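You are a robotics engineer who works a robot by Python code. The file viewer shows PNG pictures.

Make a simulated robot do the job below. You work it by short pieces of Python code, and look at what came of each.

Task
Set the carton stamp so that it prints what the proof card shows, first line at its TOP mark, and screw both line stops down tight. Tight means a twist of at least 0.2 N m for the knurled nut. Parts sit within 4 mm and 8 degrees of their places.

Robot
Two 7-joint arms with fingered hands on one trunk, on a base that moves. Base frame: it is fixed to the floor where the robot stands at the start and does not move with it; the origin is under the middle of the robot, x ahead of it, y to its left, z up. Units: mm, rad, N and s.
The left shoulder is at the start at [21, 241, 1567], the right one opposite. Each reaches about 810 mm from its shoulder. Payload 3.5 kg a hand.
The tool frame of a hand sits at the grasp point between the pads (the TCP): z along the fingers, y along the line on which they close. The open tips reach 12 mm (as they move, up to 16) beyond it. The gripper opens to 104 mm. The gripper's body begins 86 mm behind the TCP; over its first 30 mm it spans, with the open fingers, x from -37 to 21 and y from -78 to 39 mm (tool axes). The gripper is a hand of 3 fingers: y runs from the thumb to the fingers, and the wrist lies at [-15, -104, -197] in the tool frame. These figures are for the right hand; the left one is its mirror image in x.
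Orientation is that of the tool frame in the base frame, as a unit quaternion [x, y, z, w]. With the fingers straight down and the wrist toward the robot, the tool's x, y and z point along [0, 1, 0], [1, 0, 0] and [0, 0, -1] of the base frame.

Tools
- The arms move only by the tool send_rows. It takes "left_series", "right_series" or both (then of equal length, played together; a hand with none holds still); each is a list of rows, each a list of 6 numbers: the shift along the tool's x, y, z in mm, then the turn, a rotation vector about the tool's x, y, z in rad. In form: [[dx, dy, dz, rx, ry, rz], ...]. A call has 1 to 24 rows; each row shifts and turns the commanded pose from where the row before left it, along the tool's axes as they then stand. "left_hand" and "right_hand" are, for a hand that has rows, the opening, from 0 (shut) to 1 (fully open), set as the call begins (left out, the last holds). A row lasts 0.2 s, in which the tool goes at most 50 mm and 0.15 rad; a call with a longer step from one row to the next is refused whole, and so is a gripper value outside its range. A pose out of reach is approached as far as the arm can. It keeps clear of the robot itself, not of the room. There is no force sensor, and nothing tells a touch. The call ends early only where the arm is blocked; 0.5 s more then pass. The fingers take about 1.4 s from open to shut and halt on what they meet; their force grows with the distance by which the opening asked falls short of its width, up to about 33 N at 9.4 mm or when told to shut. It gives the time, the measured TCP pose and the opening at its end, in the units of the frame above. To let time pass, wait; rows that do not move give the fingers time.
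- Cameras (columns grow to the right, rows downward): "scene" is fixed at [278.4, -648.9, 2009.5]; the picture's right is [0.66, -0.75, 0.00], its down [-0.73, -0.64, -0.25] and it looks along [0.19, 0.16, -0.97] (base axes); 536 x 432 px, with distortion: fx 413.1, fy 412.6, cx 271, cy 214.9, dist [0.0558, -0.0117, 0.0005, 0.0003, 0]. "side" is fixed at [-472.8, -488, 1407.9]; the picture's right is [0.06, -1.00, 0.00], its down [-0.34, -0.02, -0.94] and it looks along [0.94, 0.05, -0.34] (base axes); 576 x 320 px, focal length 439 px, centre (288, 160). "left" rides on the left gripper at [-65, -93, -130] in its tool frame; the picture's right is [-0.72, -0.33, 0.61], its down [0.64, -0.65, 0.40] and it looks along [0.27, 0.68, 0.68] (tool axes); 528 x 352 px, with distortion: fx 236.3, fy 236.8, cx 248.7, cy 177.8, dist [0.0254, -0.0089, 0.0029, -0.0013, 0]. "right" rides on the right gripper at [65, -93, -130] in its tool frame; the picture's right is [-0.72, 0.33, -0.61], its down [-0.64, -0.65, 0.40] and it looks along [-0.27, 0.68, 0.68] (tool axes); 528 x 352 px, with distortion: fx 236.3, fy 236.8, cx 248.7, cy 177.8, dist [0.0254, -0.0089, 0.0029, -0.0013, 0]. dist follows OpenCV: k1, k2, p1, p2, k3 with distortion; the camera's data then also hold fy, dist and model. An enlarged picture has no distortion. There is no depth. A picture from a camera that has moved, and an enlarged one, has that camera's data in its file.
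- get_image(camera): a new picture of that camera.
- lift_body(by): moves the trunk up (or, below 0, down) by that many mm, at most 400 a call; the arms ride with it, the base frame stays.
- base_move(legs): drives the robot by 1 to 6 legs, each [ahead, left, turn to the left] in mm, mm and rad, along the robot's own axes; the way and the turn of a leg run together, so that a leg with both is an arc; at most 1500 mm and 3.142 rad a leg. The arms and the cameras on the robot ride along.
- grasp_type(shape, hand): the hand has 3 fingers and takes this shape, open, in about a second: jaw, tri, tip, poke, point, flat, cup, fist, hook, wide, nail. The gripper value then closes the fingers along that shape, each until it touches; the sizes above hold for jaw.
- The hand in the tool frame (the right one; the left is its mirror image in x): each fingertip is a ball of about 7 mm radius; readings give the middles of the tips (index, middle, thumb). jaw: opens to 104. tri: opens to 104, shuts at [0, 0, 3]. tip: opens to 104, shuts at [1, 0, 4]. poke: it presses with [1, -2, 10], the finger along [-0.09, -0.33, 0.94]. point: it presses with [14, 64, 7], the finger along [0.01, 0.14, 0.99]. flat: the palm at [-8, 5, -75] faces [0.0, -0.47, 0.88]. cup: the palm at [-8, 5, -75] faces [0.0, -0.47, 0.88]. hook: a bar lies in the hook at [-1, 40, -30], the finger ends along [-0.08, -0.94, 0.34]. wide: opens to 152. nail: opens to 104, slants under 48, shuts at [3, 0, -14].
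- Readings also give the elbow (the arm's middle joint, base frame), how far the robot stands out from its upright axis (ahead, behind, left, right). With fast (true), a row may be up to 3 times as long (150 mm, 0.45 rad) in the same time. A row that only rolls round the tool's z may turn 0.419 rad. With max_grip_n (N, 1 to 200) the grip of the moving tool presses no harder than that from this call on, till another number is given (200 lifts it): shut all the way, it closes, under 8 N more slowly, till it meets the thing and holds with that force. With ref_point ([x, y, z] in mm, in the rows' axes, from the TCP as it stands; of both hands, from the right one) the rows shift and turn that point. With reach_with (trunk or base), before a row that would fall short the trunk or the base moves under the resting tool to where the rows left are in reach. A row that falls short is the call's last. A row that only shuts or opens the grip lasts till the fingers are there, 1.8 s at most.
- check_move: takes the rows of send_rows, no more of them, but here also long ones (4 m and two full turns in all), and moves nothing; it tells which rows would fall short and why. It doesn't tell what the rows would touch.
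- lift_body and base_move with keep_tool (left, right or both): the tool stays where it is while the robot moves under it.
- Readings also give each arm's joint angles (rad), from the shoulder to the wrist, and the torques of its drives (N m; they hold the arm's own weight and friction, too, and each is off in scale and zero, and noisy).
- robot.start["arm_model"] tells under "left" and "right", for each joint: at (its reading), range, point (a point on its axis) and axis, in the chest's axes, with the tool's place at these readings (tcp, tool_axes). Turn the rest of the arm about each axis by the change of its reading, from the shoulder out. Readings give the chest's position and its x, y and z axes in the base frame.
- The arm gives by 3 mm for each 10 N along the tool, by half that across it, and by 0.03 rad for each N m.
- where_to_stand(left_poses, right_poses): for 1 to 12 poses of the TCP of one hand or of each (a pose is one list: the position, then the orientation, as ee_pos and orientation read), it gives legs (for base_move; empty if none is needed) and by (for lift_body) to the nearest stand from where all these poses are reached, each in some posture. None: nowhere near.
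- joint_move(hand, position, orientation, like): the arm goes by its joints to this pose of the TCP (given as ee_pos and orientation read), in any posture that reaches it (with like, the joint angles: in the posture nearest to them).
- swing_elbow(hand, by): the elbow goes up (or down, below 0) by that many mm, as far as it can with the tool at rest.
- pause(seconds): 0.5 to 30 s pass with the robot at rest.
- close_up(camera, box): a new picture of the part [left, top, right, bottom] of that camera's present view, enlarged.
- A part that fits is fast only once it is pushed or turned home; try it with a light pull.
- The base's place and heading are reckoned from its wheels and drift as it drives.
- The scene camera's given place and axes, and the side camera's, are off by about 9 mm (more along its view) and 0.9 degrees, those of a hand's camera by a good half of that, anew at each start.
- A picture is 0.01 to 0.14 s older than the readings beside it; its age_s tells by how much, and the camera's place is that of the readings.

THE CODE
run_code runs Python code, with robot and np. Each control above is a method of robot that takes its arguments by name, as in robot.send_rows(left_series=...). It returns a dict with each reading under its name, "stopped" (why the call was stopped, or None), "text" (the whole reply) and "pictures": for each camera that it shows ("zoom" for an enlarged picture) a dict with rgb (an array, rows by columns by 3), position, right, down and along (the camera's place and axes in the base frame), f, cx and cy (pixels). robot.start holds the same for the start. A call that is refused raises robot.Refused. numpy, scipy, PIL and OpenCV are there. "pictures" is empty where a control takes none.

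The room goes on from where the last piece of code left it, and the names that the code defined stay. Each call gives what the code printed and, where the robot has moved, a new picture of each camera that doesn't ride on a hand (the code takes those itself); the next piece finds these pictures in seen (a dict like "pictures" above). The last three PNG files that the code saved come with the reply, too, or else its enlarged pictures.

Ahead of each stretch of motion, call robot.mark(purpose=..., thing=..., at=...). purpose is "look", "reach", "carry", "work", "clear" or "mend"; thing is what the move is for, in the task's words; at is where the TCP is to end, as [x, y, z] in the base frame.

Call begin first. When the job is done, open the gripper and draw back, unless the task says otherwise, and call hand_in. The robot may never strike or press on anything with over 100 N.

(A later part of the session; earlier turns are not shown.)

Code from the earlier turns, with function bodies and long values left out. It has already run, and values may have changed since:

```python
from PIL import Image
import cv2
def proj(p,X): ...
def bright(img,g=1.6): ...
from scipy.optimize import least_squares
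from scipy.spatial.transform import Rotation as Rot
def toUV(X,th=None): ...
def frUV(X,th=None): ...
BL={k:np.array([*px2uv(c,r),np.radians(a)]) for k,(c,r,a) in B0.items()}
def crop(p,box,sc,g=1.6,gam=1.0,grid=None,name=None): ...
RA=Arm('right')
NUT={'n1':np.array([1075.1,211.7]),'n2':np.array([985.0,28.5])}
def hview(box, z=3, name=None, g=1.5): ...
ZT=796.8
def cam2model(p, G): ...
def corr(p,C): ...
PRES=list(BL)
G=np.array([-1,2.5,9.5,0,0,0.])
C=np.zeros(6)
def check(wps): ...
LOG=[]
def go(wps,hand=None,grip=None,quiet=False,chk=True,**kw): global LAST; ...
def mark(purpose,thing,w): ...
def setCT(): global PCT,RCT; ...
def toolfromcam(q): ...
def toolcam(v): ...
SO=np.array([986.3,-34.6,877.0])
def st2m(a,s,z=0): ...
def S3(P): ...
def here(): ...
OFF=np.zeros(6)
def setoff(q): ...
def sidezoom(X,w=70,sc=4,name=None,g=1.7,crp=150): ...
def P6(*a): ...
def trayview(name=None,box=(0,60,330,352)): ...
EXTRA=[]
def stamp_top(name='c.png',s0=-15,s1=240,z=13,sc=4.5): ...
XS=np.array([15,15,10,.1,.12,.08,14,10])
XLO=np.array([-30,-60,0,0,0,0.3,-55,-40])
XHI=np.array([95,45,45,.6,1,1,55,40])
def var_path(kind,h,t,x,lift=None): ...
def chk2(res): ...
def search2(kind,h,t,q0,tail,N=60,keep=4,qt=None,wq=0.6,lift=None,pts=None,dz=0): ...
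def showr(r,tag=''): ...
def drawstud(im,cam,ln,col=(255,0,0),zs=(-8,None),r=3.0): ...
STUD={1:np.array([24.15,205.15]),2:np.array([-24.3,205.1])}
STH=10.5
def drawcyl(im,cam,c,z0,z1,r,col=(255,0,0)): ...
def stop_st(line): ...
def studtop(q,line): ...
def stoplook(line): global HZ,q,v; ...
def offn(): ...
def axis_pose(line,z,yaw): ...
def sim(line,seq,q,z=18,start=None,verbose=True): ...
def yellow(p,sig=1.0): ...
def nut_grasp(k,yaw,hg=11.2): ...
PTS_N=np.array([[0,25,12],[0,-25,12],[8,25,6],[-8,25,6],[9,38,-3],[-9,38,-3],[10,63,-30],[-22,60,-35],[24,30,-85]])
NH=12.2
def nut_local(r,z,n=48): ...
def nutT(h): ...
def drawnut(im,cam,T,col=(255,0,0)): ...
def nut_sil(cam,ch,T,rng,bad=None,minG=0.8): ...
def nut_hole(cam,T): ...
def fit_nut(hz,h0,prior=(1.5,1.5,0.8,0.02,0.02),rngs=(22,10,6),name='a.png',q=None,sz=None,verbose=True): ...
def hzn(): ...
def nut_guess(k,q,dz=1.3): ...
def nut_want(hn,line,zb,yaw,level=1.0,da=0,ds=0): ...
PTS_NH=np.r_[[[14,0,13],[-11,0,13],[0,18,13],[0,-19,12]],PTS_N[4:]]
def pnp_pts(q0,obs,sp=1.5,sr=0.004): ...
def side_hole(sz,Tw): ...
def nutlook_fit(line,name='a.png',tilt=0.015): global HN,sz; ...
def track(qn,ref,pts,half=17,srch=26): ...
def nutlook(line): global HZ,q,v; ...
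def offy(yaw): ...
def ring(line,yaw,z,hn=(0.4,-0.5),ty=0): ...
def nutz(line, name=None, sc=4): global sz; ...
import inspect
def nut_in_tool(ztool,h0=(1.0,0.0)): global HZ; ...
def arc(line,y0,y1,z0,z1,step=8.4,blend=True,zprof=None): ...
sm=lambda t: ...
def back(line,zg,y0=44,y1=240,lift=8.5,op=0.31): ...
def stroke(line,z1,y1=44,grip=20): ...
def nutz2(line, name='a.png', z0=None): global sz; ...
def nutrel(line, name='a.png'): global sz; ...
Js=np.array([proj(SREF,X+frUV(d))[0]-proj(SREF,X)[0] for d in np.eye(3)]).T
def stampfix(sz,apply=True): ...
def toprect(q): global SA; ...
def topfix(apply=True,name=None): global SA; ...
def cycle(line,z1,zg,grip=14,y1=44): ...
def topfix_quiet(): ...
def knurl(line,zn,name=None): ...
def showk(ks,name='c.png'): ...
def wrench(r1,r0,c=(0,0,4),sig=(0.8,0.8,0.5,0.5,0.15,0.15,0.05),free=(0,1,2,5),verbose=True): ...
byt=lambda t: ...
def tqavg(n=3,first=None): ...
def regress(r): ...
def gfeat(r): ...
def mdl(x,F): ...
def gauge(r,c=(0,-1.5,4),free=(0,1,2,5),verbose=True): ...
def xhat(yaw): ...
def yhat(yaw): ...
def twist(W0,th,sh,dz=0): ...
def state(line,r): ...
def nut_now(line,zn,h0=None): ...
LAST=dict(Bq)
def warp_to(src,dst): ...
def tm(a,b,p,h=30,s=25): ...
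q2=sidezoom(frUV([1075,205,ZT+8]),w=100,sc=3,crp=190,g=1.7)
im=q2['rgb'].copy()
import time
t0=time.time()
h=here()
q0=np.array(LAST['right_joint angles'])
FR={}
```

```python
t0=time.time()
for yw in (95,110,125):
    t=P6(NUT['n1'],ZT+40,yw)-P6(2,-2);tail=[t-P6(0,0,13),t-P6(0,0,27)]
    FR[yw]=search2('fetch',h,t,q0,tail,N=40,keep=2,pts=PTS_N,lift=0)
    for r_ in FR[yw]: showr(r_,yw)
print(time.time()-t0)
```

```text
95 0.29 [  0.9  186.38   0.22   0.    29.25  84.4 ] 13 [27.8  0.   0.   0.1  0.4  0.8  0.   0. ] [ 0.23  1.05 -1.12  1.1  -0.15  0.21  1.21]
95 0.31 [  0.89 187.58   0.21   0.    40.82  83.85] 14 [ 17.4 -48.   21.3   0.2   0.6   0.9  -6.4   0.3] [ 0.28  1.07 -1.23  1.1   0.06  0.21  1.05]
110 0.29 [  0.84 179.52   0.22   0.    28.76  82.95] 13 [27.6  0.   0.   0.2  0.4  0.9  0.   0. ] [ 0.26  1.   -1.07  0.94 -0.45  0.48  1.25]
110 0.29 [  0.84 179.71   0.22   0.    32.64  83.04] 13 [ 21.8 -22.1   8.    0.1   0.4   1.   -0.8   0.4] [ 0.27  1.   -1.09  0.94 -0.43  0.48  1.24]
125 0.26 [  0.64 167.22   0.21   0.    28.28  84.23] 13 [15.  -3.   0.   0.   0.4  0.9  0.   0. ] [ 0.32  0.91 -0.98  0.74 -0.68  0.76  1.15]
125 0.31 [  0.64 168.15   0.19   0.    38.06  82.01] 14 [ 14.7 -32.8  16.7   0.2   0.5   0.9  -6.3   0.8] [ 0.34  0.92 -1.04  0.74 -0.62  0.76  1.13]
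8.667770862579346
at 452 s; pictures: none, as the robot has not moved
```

```python
qt=np.array([-0.33,1.55,-1.45,1.88,-2.45,0.65,0.67]);CR={}
for yw in (110,125):
    g=P6(NUT['n1'],ZT+13,yw)-P6(2,-2);qg=FR[yw][0][4][-1]
    t=ring(2,272,906);tail=[t-P6(0,0,8),t-P6(0,0,16)]
    CR[yw]=search2('carry',g,t,qg,tail,N=50,keep=2,qt=qt,pts=PTS_NH)
    for r_ in CR[yw]: showr(r_,yw)
q=CR[125][0][4][-1];q=sim(2,[272,240,140,44,140,240,140,44,240],q)
print(chk2([(0,FR[125][0],CR[125][0])]) is not None)
```

```text
110 1.28 [  0.26 165.27   0.25   0.    21.21  76.97] 23 [12.5  0.   0.   0.   0.4  0.8  0.  10.5] [-0.31  1.44 -1.47  1.93 -2.58  0.77  0.81]
110 1.3 [  0.26 165.29   0.24   0.    19.89  75.17] 23 [13.7 27.3  9.1  0.   0.5  0.8 -1.6 15.6] [-0.25  1.44 -1.53  1.93 -2.58  0.77  0.82]
125 1.22 [  0.26 165.15   0.23   0.    27.78  77.24] 21 [ 3.7 -3.2  9.6  0.1  0.4  0.9  2.8 11.3] [-0.28  1.44 -1.5   1.93 -2.58  0.77  0.82]
125 1.23 [  0.26 165.19   0.23   0.    25.97  76.11] 21 [15.   0.   7.2  0.1  0.4  0.9  2.7 13.8] [-0.24  1.44 -1.55  1.93 -2.58  0.77  0.82]
  to 272 [-0.29  1.45 -1.51  1.94 -2.59  0.77  0.83] minmargin 0.27 j 5 @ 272 torso 222.0 maxdq/12deg 0.01 err 0.0
  to 240 [-0.26  1.51 -1.5   1.8  -1.85  0.43  0.57] minmargin 0.57 j 5 @ 256 torso 223.0 maxdq/12deg 0.44 err 0.013
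  to 140 [-0.7   1.33 -1.39  1.25  0.77  1.04 -0.53] minmargin 0.46 j 1 @ 140 torso 215.0 maxdq/12deg 0.58 err 0.011
  to 44 [-0.97  1.15 -1.19  1.52  1.85  1.31 -0.03] minmargin 0.18 j 1 @ 44 torso 198.0 maxdq/12deg 0.14 err 0.002
  to 140 [-0.69  1.33 -1.39  1.25  0.77  1.04 -0.53] minmargin 0.2 j 1 @ 56 torso 198.0 maxdq/12deg 0.14 err 0.002
  to 240 [-0.2   1.51 -1.57  1.8  -1.85  0.42  0.57] minmargin 0.51 j 1 @ 152 torso 216.0 maxdq/12deg 0.58 err 0.012
  to 140 [-0.64  1.33 -1.46  1.25  0.79  1.05 -0.54] minmargin 0.51 j 1 @ 140 torso 215.0 maxdq/12deg 0.59 err 0.012
  to 44 [-0.92  1.15 -1.26  1.52  1.87  1.34 -0.02] minmargin 0.23 j 1 @ 44 torso 198.0 maxdq/12deg 0.14 err 0.002
  to 240 [-0.14  1.51 -1.64  1.8  -1.85  0.42  0.58] minmargin 0.25 j 1 @ 56 torso 199.0 maxdq/12deg 0.58 err 0.012
  check every row is in reach | every row is in reach
True
at 452 s; pictures: scene, side
```

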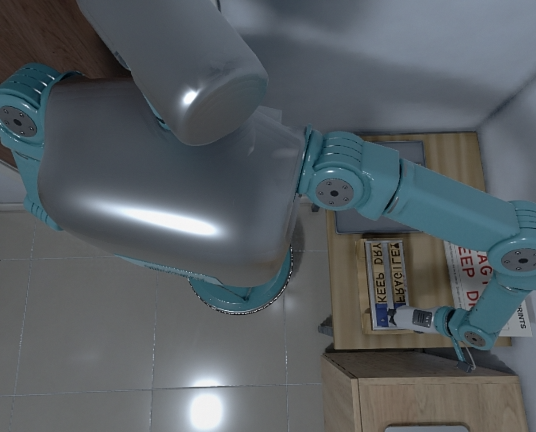

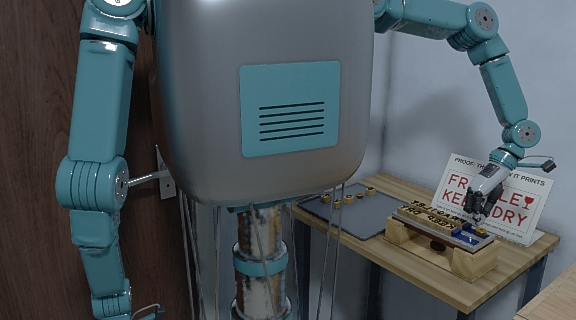

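```python
p=FR[125][0][3];print(np.round(p[:3],1))
mark('reach','knurled nut',P6(NUT['n1'],ZT+13,125))
r=go(p,hand=0.36,grip=20)
v,q=trayview('b.png',box=(0,60,400,352));setoff(q)
HZ=hview([150,190,290,320],6);hg=nut_guess('n1',q,dz=0);print(hg.round(2))
hh=fit_nut(HZ,hg,prior=(2.5,2.5,0.4,0.004,0.004),name='a.png')
pt,Rt=toolfromcam(q);print('nut in model',toUV(pt+Rt@hh[:3]).round(2),'ZT+NH',ZT+NH)
```

```text
[[ 996.3 -204.3  932.4  162.1    0.     0. ]
 [1004.1 -167.6  935.3  159.8    0.     0. ]
 [1011.7 -130.6  935.6  157.4    0.     0. ]]
t 455.0 at [1072.5  210.   837.8  124.9] err [-0.6 -3.7  1.1] [-0.0083  0.0034 -0.0017] w 36.3 [[0.4, 26.0, 4.1], [-8.4, -3.3, -46.8], [-0.3, -26.3, 2.4]] q [ 0.29  1.04 -1.    0.96 -0.68  0.7   1.26] elb [1030.  -22. 1248.]
tray pnp 0.23 130
seen tool [1073.03  212.3   837.09  125.02    0.41    0.55] off [-0.07 -1.4   0.29  0.02  0.41  0.55]
[-1.62 -1.47 28.09 -0.01 -0.01]
nut in tool [-2.33 -0.23 30.53] tilt [-0.4 -0.6] hole [ 4.49 -0.3  -0.2   3.35] med 0.8 n 33 0
nut in model [1074.96  213.1   806.55] ZT+NH 809.0
at 455 s; pictures: scene, side, b.png, a.png
```

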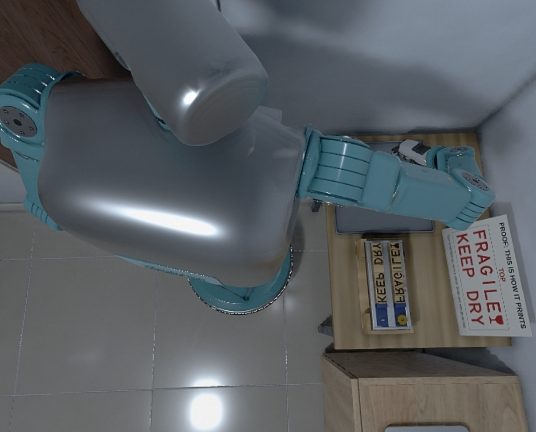

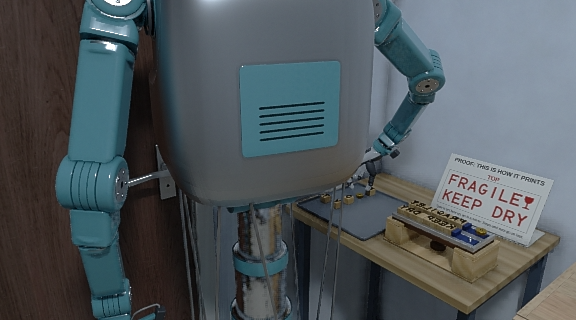

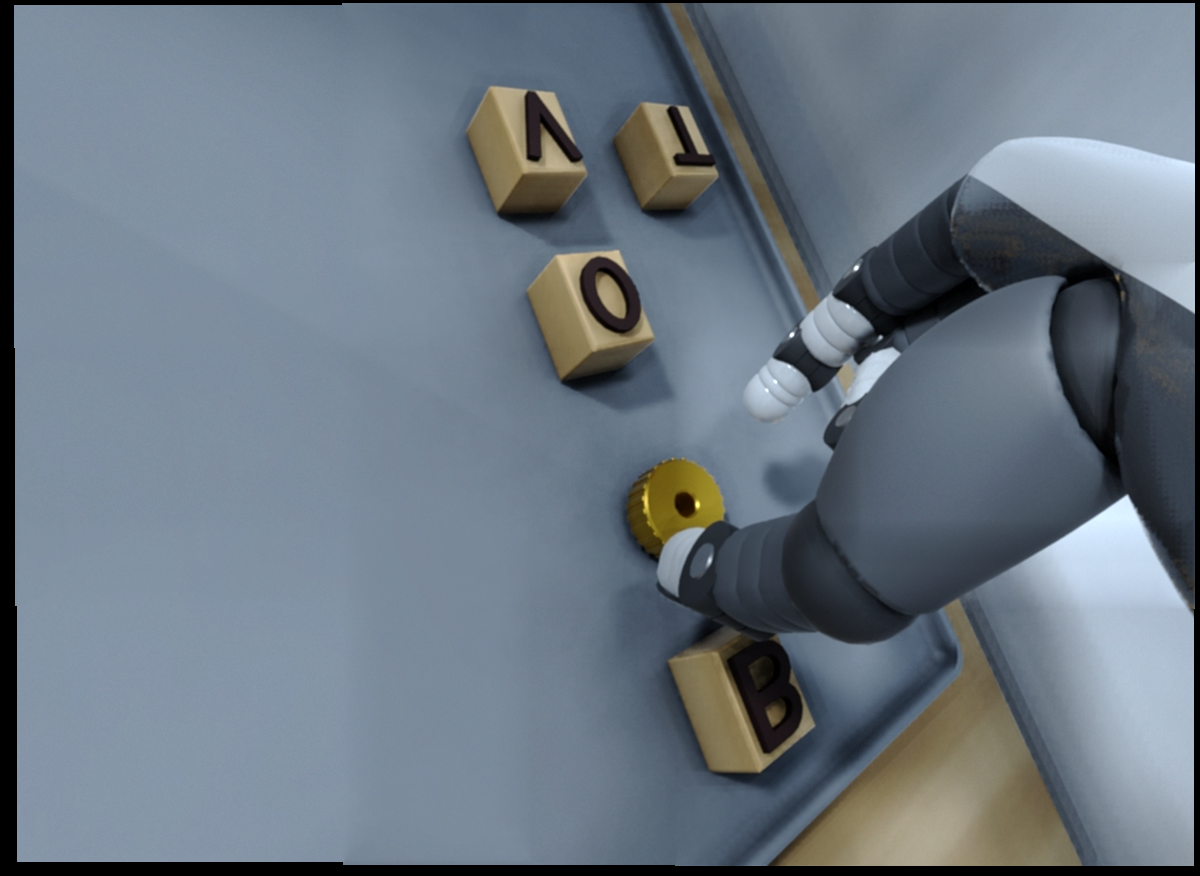

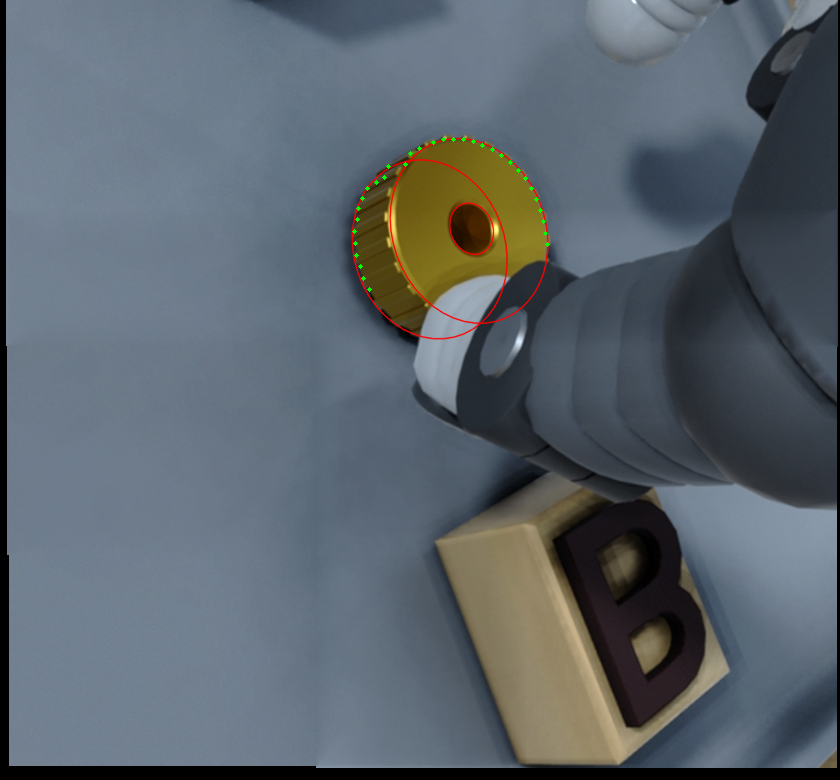

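```python
qs2=stamp_top('c.png',s0=120,s1=245,z=10.5,sc=8)
im=np.array(Image.open('c.png'))
for ln in (1,2): cv2.circle(im,(int((STUD[ln][1]-120)*8),int((56-STUD[ln][0])*8)),17,(0,255,0),1)
Image.fromarray(im).save('c.png')
ray=hh[:3]-PCT;Xs=[toUV(pt+Rt@(PCT+ray*t)) for t in (0.9,1.1)];t_=(ZT+NH-0.4-Xs[0][2])/(Xs[1][2]-Xs[0][2]);N1=Xs[0]+t_*(Xs[1]-Xs[0]);print(N1);NUT['n1']=N1[:2]
want=P6(N1[:2]-0.4*xhat(125)+1.0*yhat(125),ZT+13.3,125);w=want-OFF*[1,1,1,0,0.5,0.5]-P6(0,0,0.7);h=here()
mark('reach','knurled nut',w)
r=go([h+(w-h)*np.r_[a,a,b,a,a,a] for a,b in ((0.8,0.4),(1,0.75),(1,0.93),(1,1))]);gauge(r)
v,q=trayview(None,box=(0,60,400,352));setoff(q);pt,Rt=toolfromcam(q)
zt=toUV(pt)[2]-N1[2];print(nut_in_tool(zt,(0.4,-1)))
```

```text
[1075.01140367  211.59201485  808.6       ]
t 456.0 at [1076.5  210.8  807.9  124.9] err [ 1.6 -3.3 -1.2] [-0.0012  0.0058 -0.0017] w 36.6 [[0.4, 26.0, 4.1], [-8.4, -3.3, -46.8], [-0.3, -26.3, 2.4]] q [ 0.32  0.91 -0.98  0.71 -0.67  0.79  1.13] elb [1010.    3. 1220.]
on hand {'Fx': np.float64(0.18), 'Fy': np.float64(-0.28), 'Fz': np.float64(-3.08), 'Mz': np.float64(-0.02)} sd [0.44 0.63 1.19 0.04] res [-0.42  0.12 -0.19 -0.22  0.1   0.   -0.01]
tray pnp 0.29 116
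seen tool [1076.91  213.03  808.75  124.98   -0.11    0.15] off [ 2.08 -1.01 -0.36 -0.02  0.1   0.43]
(array([ 2.6       , -0.3       ,  0.15208934,  0.        ,  0.        ]), (4.488766670227051, np.float64(-2.4868995751603507e-14), np.float64(-2.4868995751603507e-14), 3.35))
at 456 s; pictures: scene, side, c.png, b.png
```

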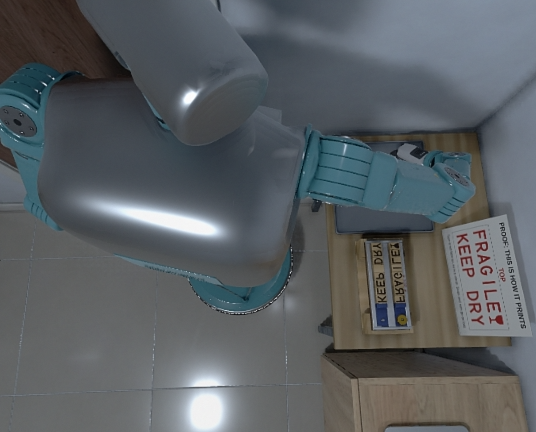

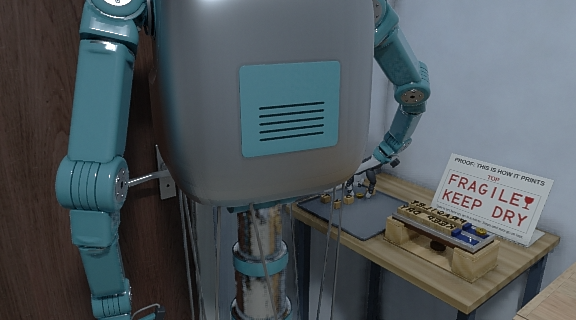

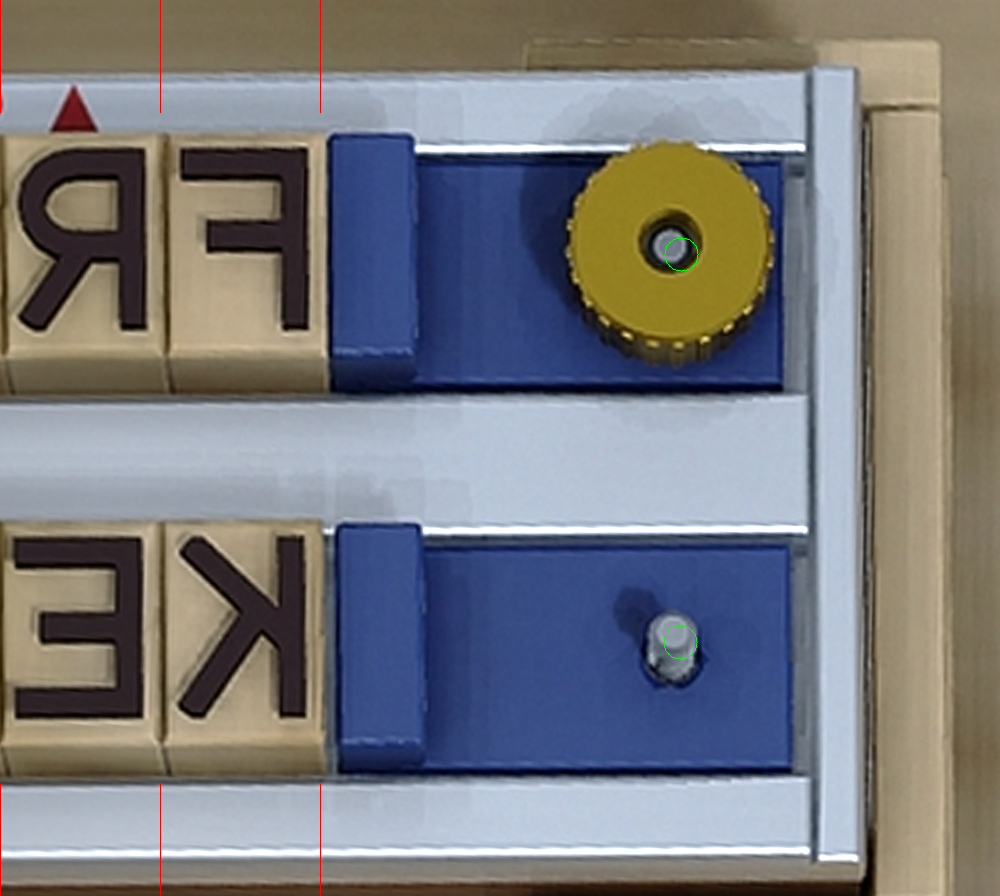

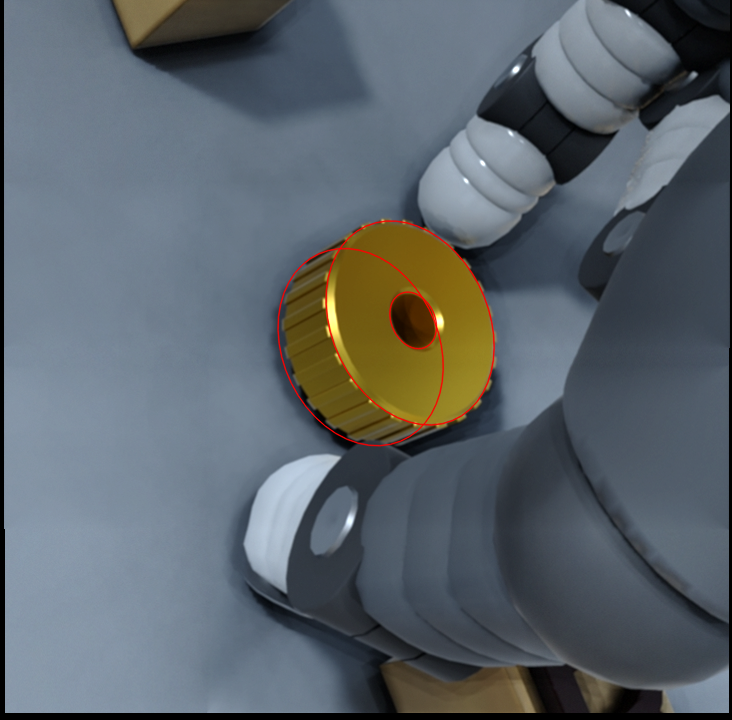

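```python
SO[:2]+=[1.1,0.7]
h=here();w=h+P6(2.0*xhat(125)+0.5*yhat(125),0.9)
r=go([w]);print(nut_in_tool(0.8,(0.4,-1))[0].round(2))
r=go([w,w],hand=0,grip=14);print(nut_in_tool(0.8,(0.4,-1))[0].round(2))
g=here();qg=np.array(r['right_joint angles'])
t=ring(2,272,906);tail=[t-P6(0,0,8),t-P6(0,0,16)]
CR=search2('carry',g,t,qg,tail,N=50,keep=2,qt=qt,pts=PTS_NH)
for r_ in CR: showr(r_)
```

```text
t 456.3 at [1076.1  210.5  807.9  124.9] err [ 3.2 -2.8 -2.1] [-0.0027  0.0045 -0.0017] w 36.6 [[-0.7, 25.5, 3.6], [-8.4, -3.3, -46.8], [-0.3, -26.3, 2.4]] q [ 0.32  0.91 -0.98  0.72 -0.67  0.78  1.14] elb [1009.    2. 1219.]
[2.  0.2 0.8 0.  0. ]
t 457.4 at [1075.8  210.   808.8  124.9] err [ 2.9 -3.3 -1.2] [-0.0056  0.0047 -0.0017] w 17.0 [[0.0, 17.0, 3.9], [-8.4, -3.3, -46.8], [-1.3, -17.8, 4.2]] q [ 0.31  0.92 -0.98  0.74 -0.67  0.77  1.14] elb [1010.   -3. 1225.]
[ 1.4 -0.7  0.8  0.   0. ]
 1.19 [  0.27 165.88   0.22   0.    25.59  72.78] 21 [-7.6  7.4  0.   0.2  0.2  0.9  1.7 12.1] [-0.29  1.44 -1.49  1.93 -2.57  0.77  0.81]
 1.21 [  0.27 165.95   0.24   0.    22.52  76.36] 21 [-1.8 25.3 14.4  0.1  0.3  0.8  2.4  8.8] [-0.3   1.44 -1.48  1.93 -2.57  0.77  0.81]
at 457 s; pictures: scene, side, b.png
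```

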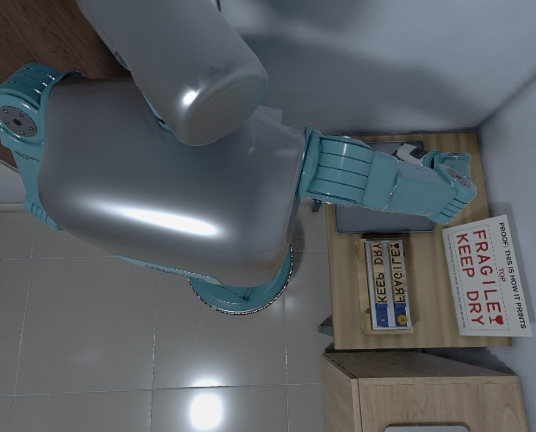

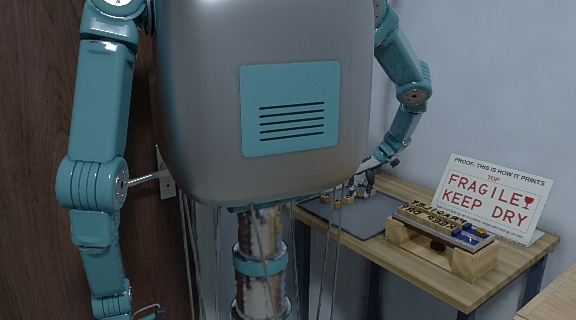

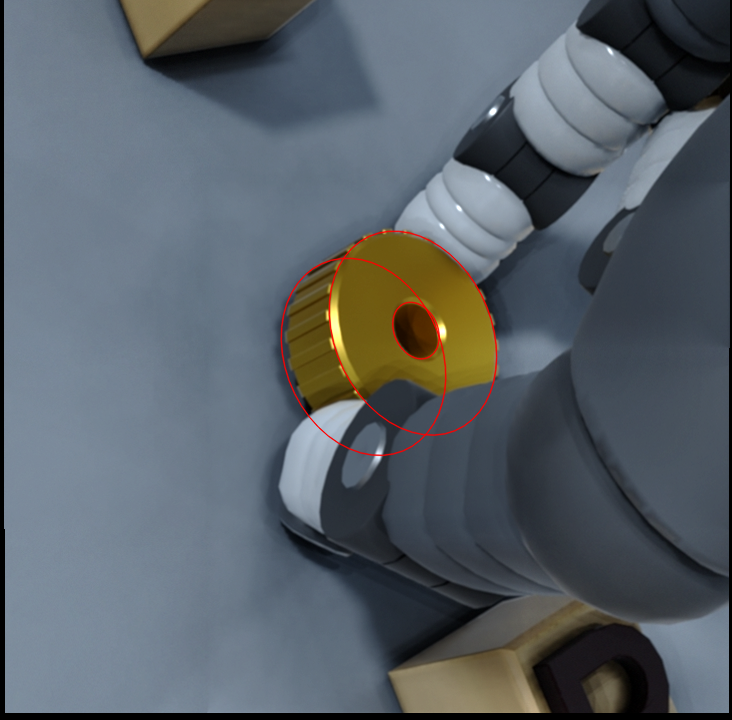

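```python
p=CR[0][3];print(check(p));mark('carry','knurled nut',p[-1])
r=go(p[:2]);hh=nut_in_tool(0.6,(1,-1));print(hh)
assert hh[1][0]>2 and r['right_grip_width']>14
r=go(p[2:]);HZ=hzn()
v=hview([0,40,330,352],3,'c.png',1.4)
HN=np.r_[hh[0][:2],0.6,0,0]
print(nut_in_tool(0.6,(1,-1)))
sz=sidezoom(S3([*STUD[2],16]),w=96,sc=4,crp=125,g=1.0);im=bright(sz['rgb'],1.6).copy();drawstud(im,sz,2,(255,0,0),(None,),2.1);Image.fromarray(im).save('a.png')
```

```text
every row is in reach
t 458.4 at [1075.2  210.6  838.4  124.9] err [ 2.3 -2.7 -1.6] [-0.0056  0.0047 -0.0017] w 20.1 [[1.4, 16.4, 4.7], [-8.8, -3.3, -56.0], [0.5, -17.2, 2.7]] q [ 0.29  1.04 -1.    0.95 -0.67  0.7   1.24] elb [1031.  -22. 1245.]
(array([ 1.8, -0. ,  0.6,  0. ,  0. ]), (4.462404251098633, np.float64(-2.4868995751603507e-14), np.float64(-2.4868995751603507e-14), 3.2))
t 462.7 at [ 960.7 -237.5  909.7  -88. ] err [ 1.2 -1.6  3.7] [-0.0053  0.0019  0.0004] w 19.7 [[1.4, 16.4, 4.7], [-8.6, -1.7, -58.9], [1.9, -16.7, 3.0]] q [-0.34  1.5  -1.46  2.   -2.59  0.77  0.83] elb [1057. -107. 1366.]
(array([ 2. , -0.1,  0.6,  0. ,  0. ]), (2.422880172729492, np.float64(-2.4868995751603507e-14), np.float64(-2.4868995751603507e-14), 3.65))
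at 463 s; pictures: scene, side, c.png, b.png, a.png
```

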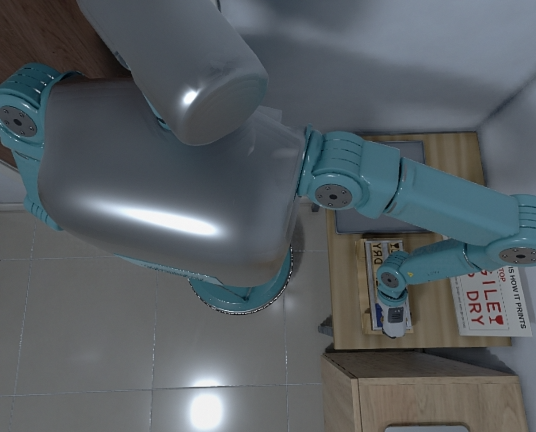

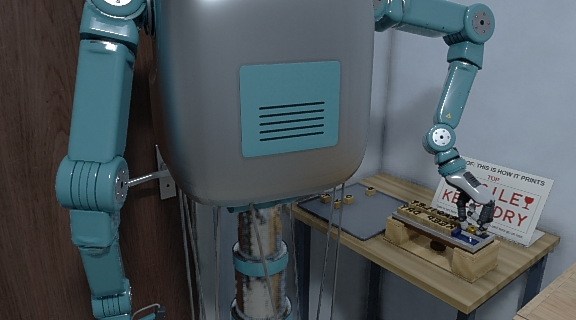

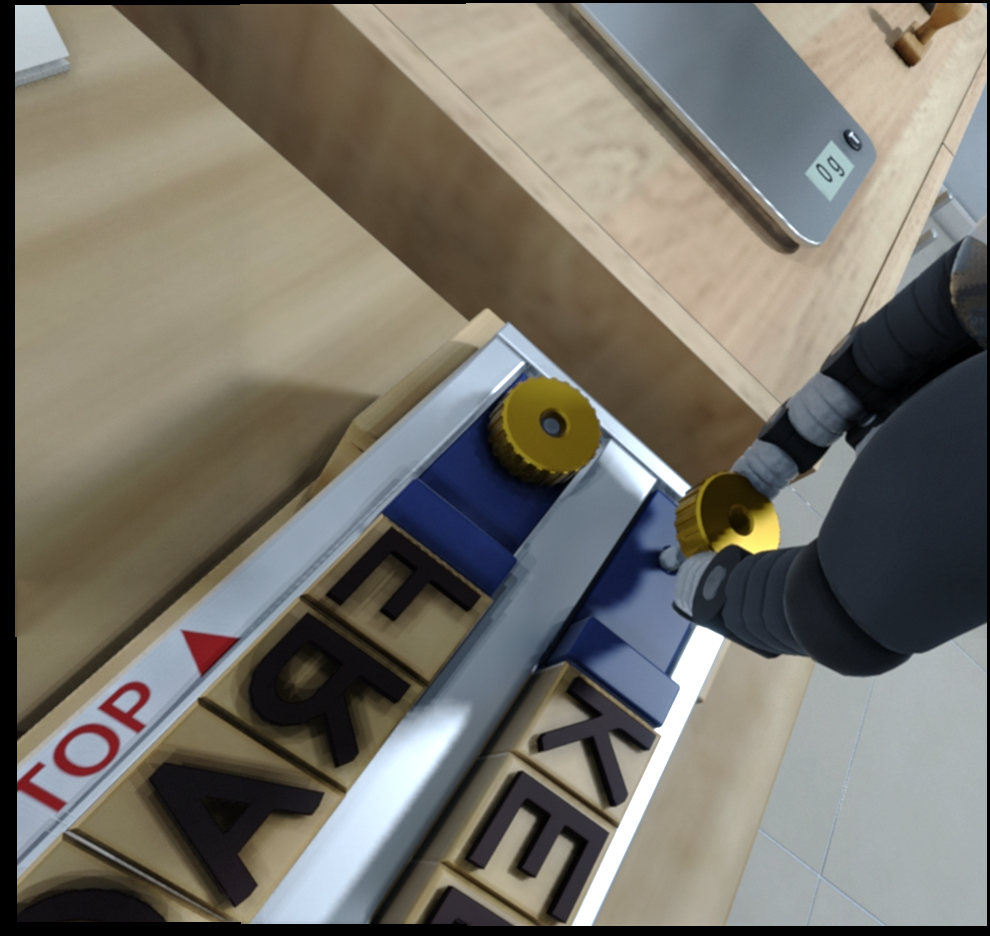

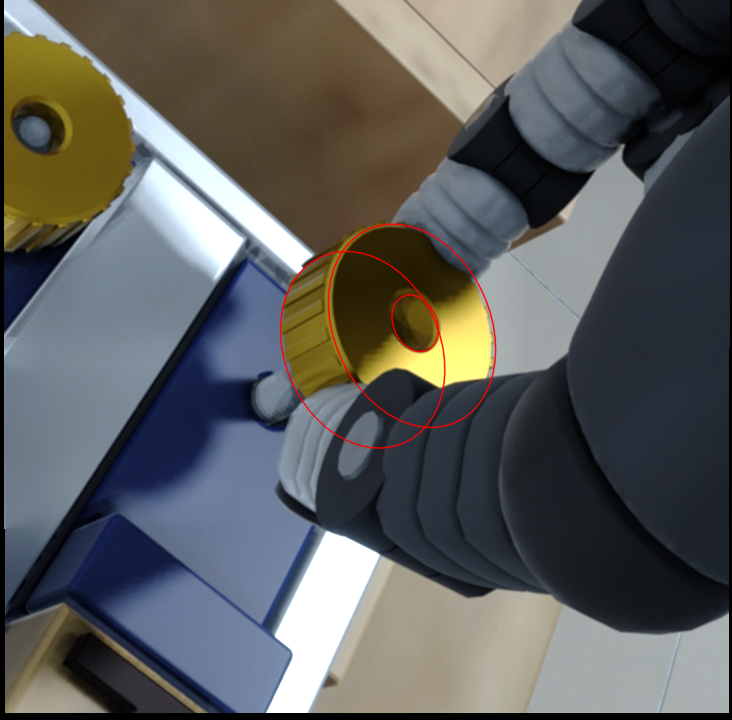

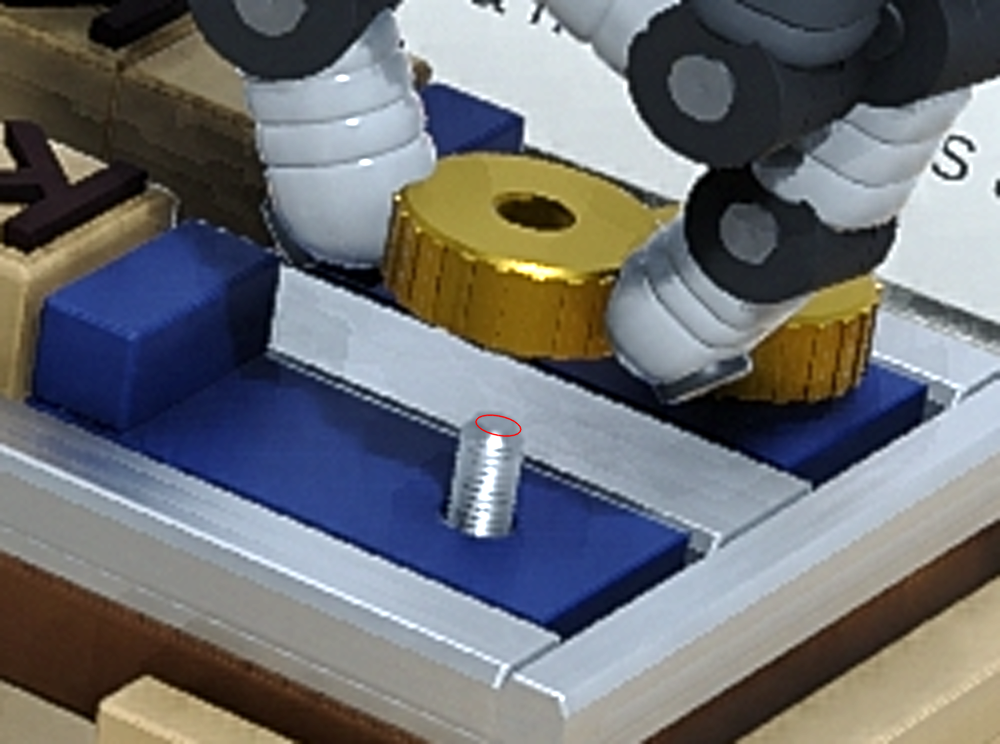

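```python
q0_=cam2model(corr(v,C),G)
def stamp_in_hand(marks,sp=2.5):
    # marks: (stamp point, pixel in HZ2 or v, camera, weight) -> tool pose in the model
    p0,R0_=toolfromcam(q0_)
    def f(d):
        R=Rot.from_rotvec(d[3:]/300).as_matrix()@R0_;p=p0+d[:3]
        return np.concatenate([(proj(toolcam(cam),((S3(X)-p)@R)[None])[0]-uv)*w for X,uv,cam,w in marks]+[d[:3]/sp,d[3:]/300/0.004])
    s=least_squares(f,np.zeros(6));print('res',s.fun[:-6].round(1),'shift',toUV(s.x[:3]).round(2));return p0+s.x[:3],Rot.from_rotvec(s.x[3:]/300).as_matrix()@R0_
HZ1=hview([140,150,228,209],6)
pt,Rt=toolfromcam(q0_)
def hole1(pt,Rt):
    T=lambda L:(S3(np.atleast_2d(L)+[*STUD[1],0])-pt)@Rt;tq=toolcam(HZ1);hb=nut_hole(tq,T);return proj(tq,T([hb[1],hb[2],NH]))[0],hb
pt,Rt=stamp_in_hand([([*STUD[1],NH],np.array([552,423]),v,0.5),([*STUD[2],0],np.array([276,399]),HZ,0.3)])
uv1,hb=hole1(pt,Rt);print(uv1,hb)
pt,Rt=stamp_in_hand([([*STUD[1],NH],uv1,HZ1,0.5),([*STUD[2],0],np.array([276,399]),HZ,0.3)])
def overlay(cam,box,sc):
    c=crop(toolcam(cam),box,sc,1.7);im=c['rgb'].copy();a=np.linspace(0,2*np.pi,32)
    for ln,r_,z in ((2,3,0),(2,3,5),(2,2.1,STH),(1,3.5,NH),(1,12.5,NH)): cv2.polylines(im,[(proj(c,(S3(np.c_[STUD[ln][0]+r_*np.cos(a),STUD[ln][1]+r_*np.sin(a),z+0*a])-pt)@Rt)*16).round().astype(np.int32)],True,(0,255,0),1,cv2.LINE_AA,4)
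    return im
Image.fromarray(np.hstack([overlay(HZ,[220,340,340,460],5),overlay(HZ1,[110,40,410,340],2)])).save('b.png')
```

```text
res [ 0.9 -0.2 -0.8  0. ] shift [ 0.48 -3.07  0.  ]
[264.89906181 187.15280683] (4.097113609313965, np.float64(0.09999999999997478), np.float64(-0.5000000000000231), 3.5)
res [ 0.7 -0.3 -1.2  0.4] shift [ 0.46 -3.21  0.17]
at 463 s; pictures: b.png
```

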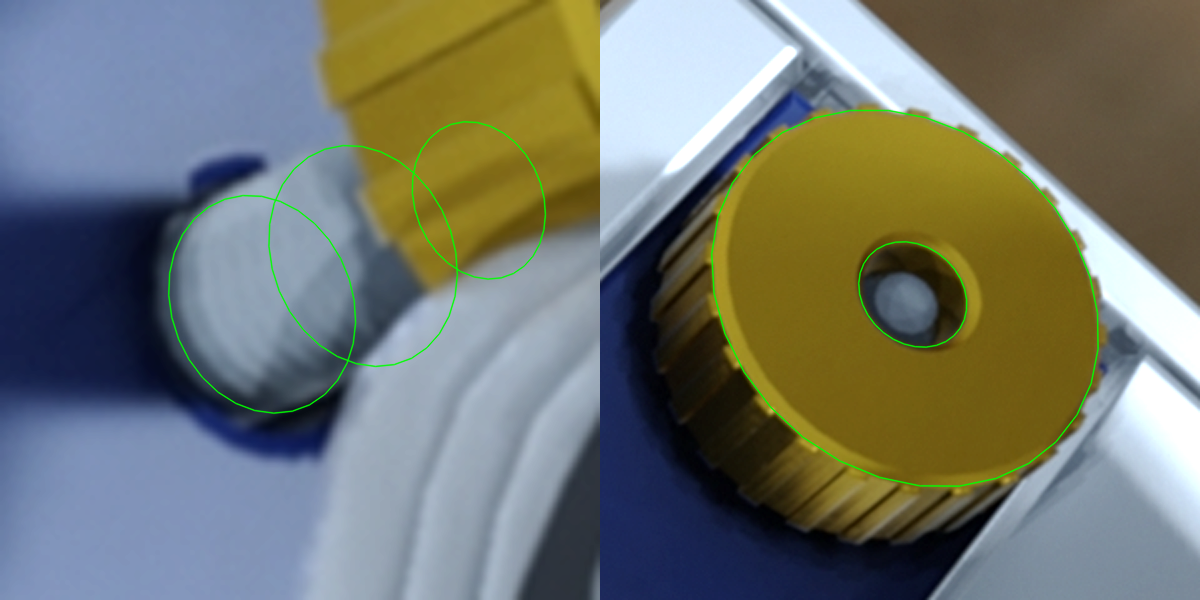

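```python
SO[:2]+=np.linalg.solve(Js[:,:2],[-5,2])
def look2(tilt=0.01,uvb=None):
    global v,q,q0_,HZ,HZ1,pt,Rt
    v=hview([140,150,228,209],6);HZ1=v;HZ=hzn();q0_=cam2model(corr(v,C),G)
    pt,Rt=toolfromcam(q0_);pt=pt+frUV(DOFF)-frUV([0,0,0])
    for it in range(2):
        uv1,hb=hole1(pt,Rt);mk=[([*STUD[1],NH],uv1,HZ1,0.5)]+([([*STUD[2],0],uvb,HZ,0.3)] if uvb is not None else [])
        pt,Rt=stamp_in_hand(mk)
    q=dict(v);q['position']=pt+Rt@PCT;q['right'],q['down'],q['along']=RCT@Rt.T
    setoff(q);return nutlook_fit(2,tilt=tilt)
DOFF=np.array([0.0,-3.1,0.1])
P=look2(0.015,np.array([274.5,398.5]))
```

```text
res [ 0.5 -0.2 -0.9  0.3] shift [-0.23 -2.78  0.62]
res [ 0.6 -0.3 -0.9  0.3] shift [-0.27 -2.85  0.57]
seen tool [ 959.35 -239.82  909.43  271.82   -0.14   -0.14] off [-0.15 -3.99  3.43 -0.18 -0.14 -0.14]
nut in tool [ 2.73 -0.14 -0.26] [-0.   0.7] res [ 0.1 -6.4 -0.2 -2.3] hole r 3.8 n 39 | bottom - stud [ 1.99 -0.21] z 22.18 top - stud [ 1.86 -0.23]
at 463 s; pictures: a.png
```

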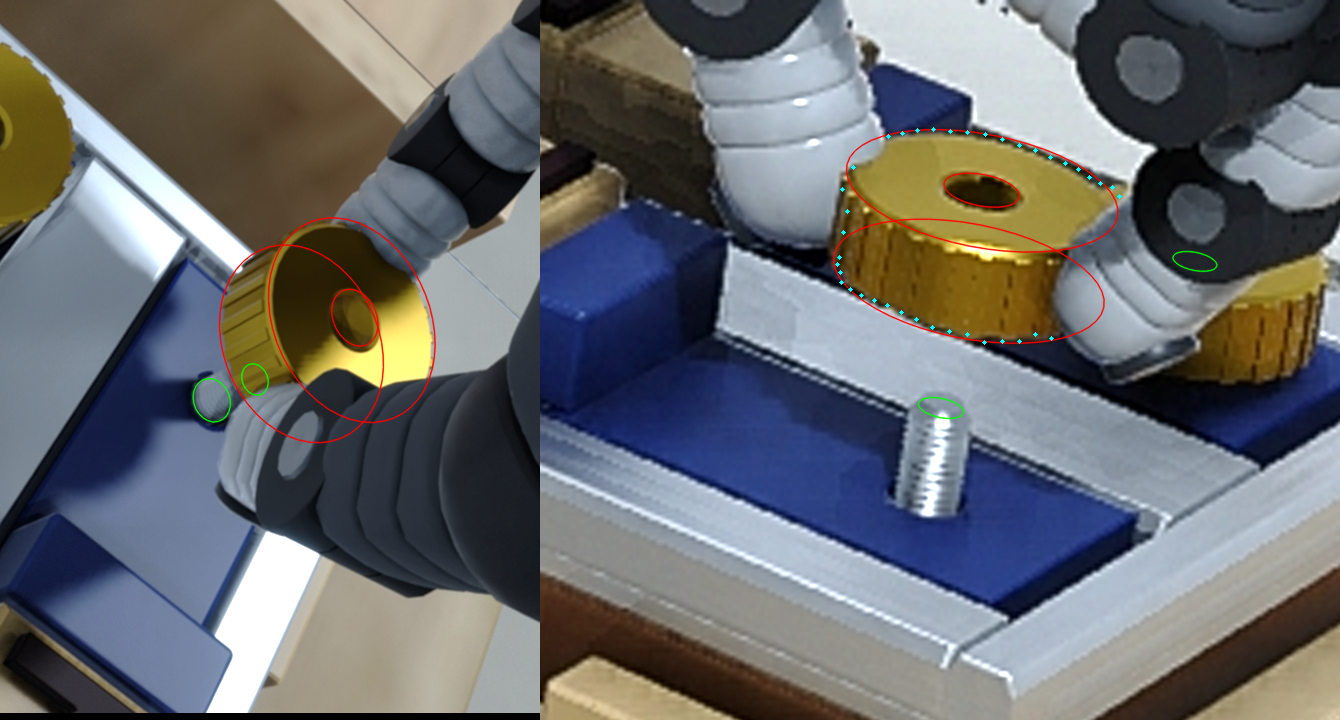

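```python
h=here();w=h+P6(-1.8,-0.2,-8.8)
mark('carry','knurled nut',w+P6(0,0,-8))
r=go([h+(w-h)*np.r_[1,1,0.6,1,1,1],w]);gauge(r)
DOFF=np.array([-0.3,-2.9,0.5]);P=look2(0.01)
```

```text
t 463.7 at [ 958.5 -237.7  898.5  -88.1] err [ 0.8 -1.6  1.3] [-0.0027  0.001  -0.0015] w 19.7 [[1.4, 16.4, 4.7], [-8.6, -1.7, -58.9], [1.9, -16.7, 3.0]] q [-0.34  1.47 -1.45  1.96 -2.58  0.77  0.82] elb [1056. -110. 1358.]
on hand {'Fx': np.float64(0.12), 'Fy': np.float64(0.32), 'Fz': np.float64(1.08), 'Mz': np.float64(-0.0)} sd [0.48 1.11 2.33 0.04] res [ 0.64 -0.26  0.28 -0.24  0.12  0.06 -0.01]
res [ 0.  -0.1] shift [ 0.26 -1.73  1.24]
res [ 0.  -0.1] shift [ 0.15 -1.71  1.23]
seen tool [ 958.17 -240.68  899.25  271.88   -0.11   -0.21] off [ 0.48 -4.65  2.05 -0.12 -0.11 -0.21]
nut in tool [ 2.42 -0.44 -0.01] [0.2 1.2] res [ 0.1 -1.7 -0.5 -1.9] hole r 3.8 n 36 | bottom - stud [0.57 0.33] z 11.75 top - stud [0.36 0.35]
at 464 s; pictures: scene, side, a.png
```

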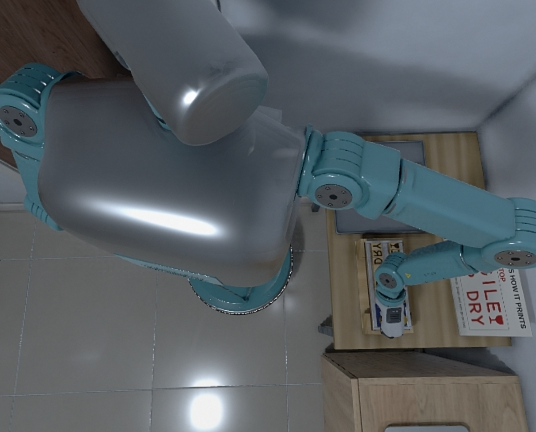

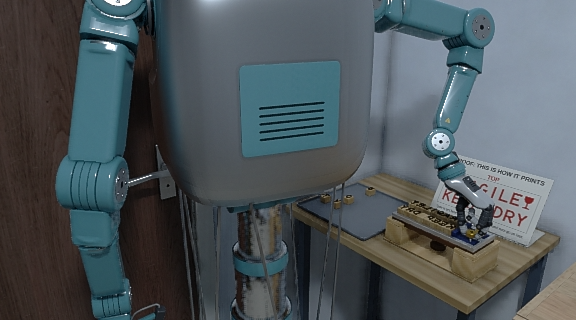

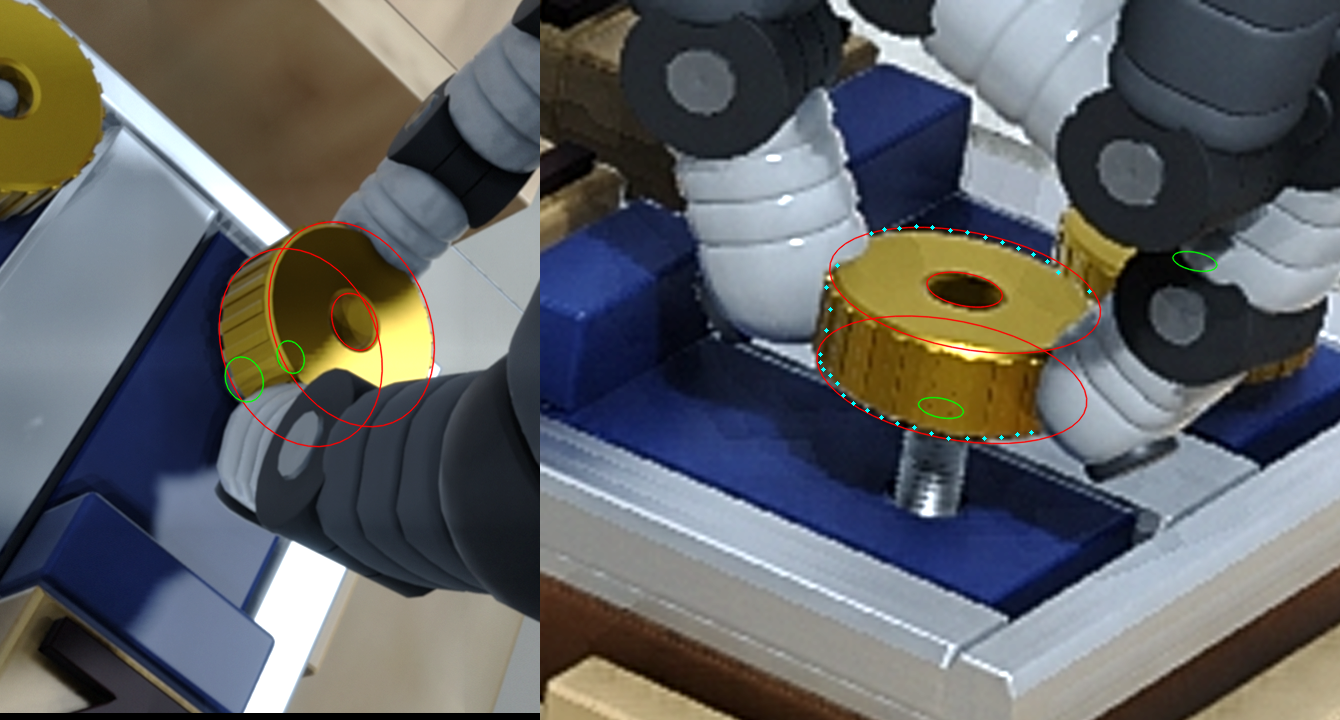

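```python
h=here();w=h+P6(-0.5,0.3,-5.0)
r=go([h+(w-h)*np.r_[1,1,0.4,1,1,1],w]);gauge(r)
DOFF=np.array([-0.1,-2.3,0.9]);P=look2(0.01)
```

```text
t 464.5 at [ 957.7 -238.   895.2  -88.1] err [ 0.5 -2.3  3. ] [-0.0053  0.0019 -0.0015] w 19.7 [[1.4, 16.4, 4.7], [-8.6, -1.7, -58.9], [1.9, -16.7, 3.0]] q [-0.33  1.46 -1.45  1.95 -2.58  0.77  0.81] elb [1053. -110. 1352.]
on hand {'Fx': np.float64(0.12), 'Fy': np.float64(0.65), 'Fz': np.float64(2.29), 'Mz': np.float64(0.06)} sd [0.48 1.11 2.34 0.04] res [-0.36 -0.19 -0.02  0.26 -0.07  0.02  0.01]
res [ 0.1 -0.1] shift [-0.15 -2.24  1.7 ]
res [ 0.1 -0.1] shift [-0.15 -2.22  1.69]
seen tool [ 957.38 -239.43  896.45  271.9    -0.13   -0.22] off [ 0.18 -3.7   4.25 -0.1  -0.13 -0.22]
nut in tool [2.33 0.64 1.29] [0.3 2. ] res [ 0.1 -4.4 -0.  -0.9] hole r 3.8 n 38 | bottom - stud [-0.13  0.14] z 7.65 top - stud [-0.5   0.19]
at 465 s; pictures: scene, side, a.png
```

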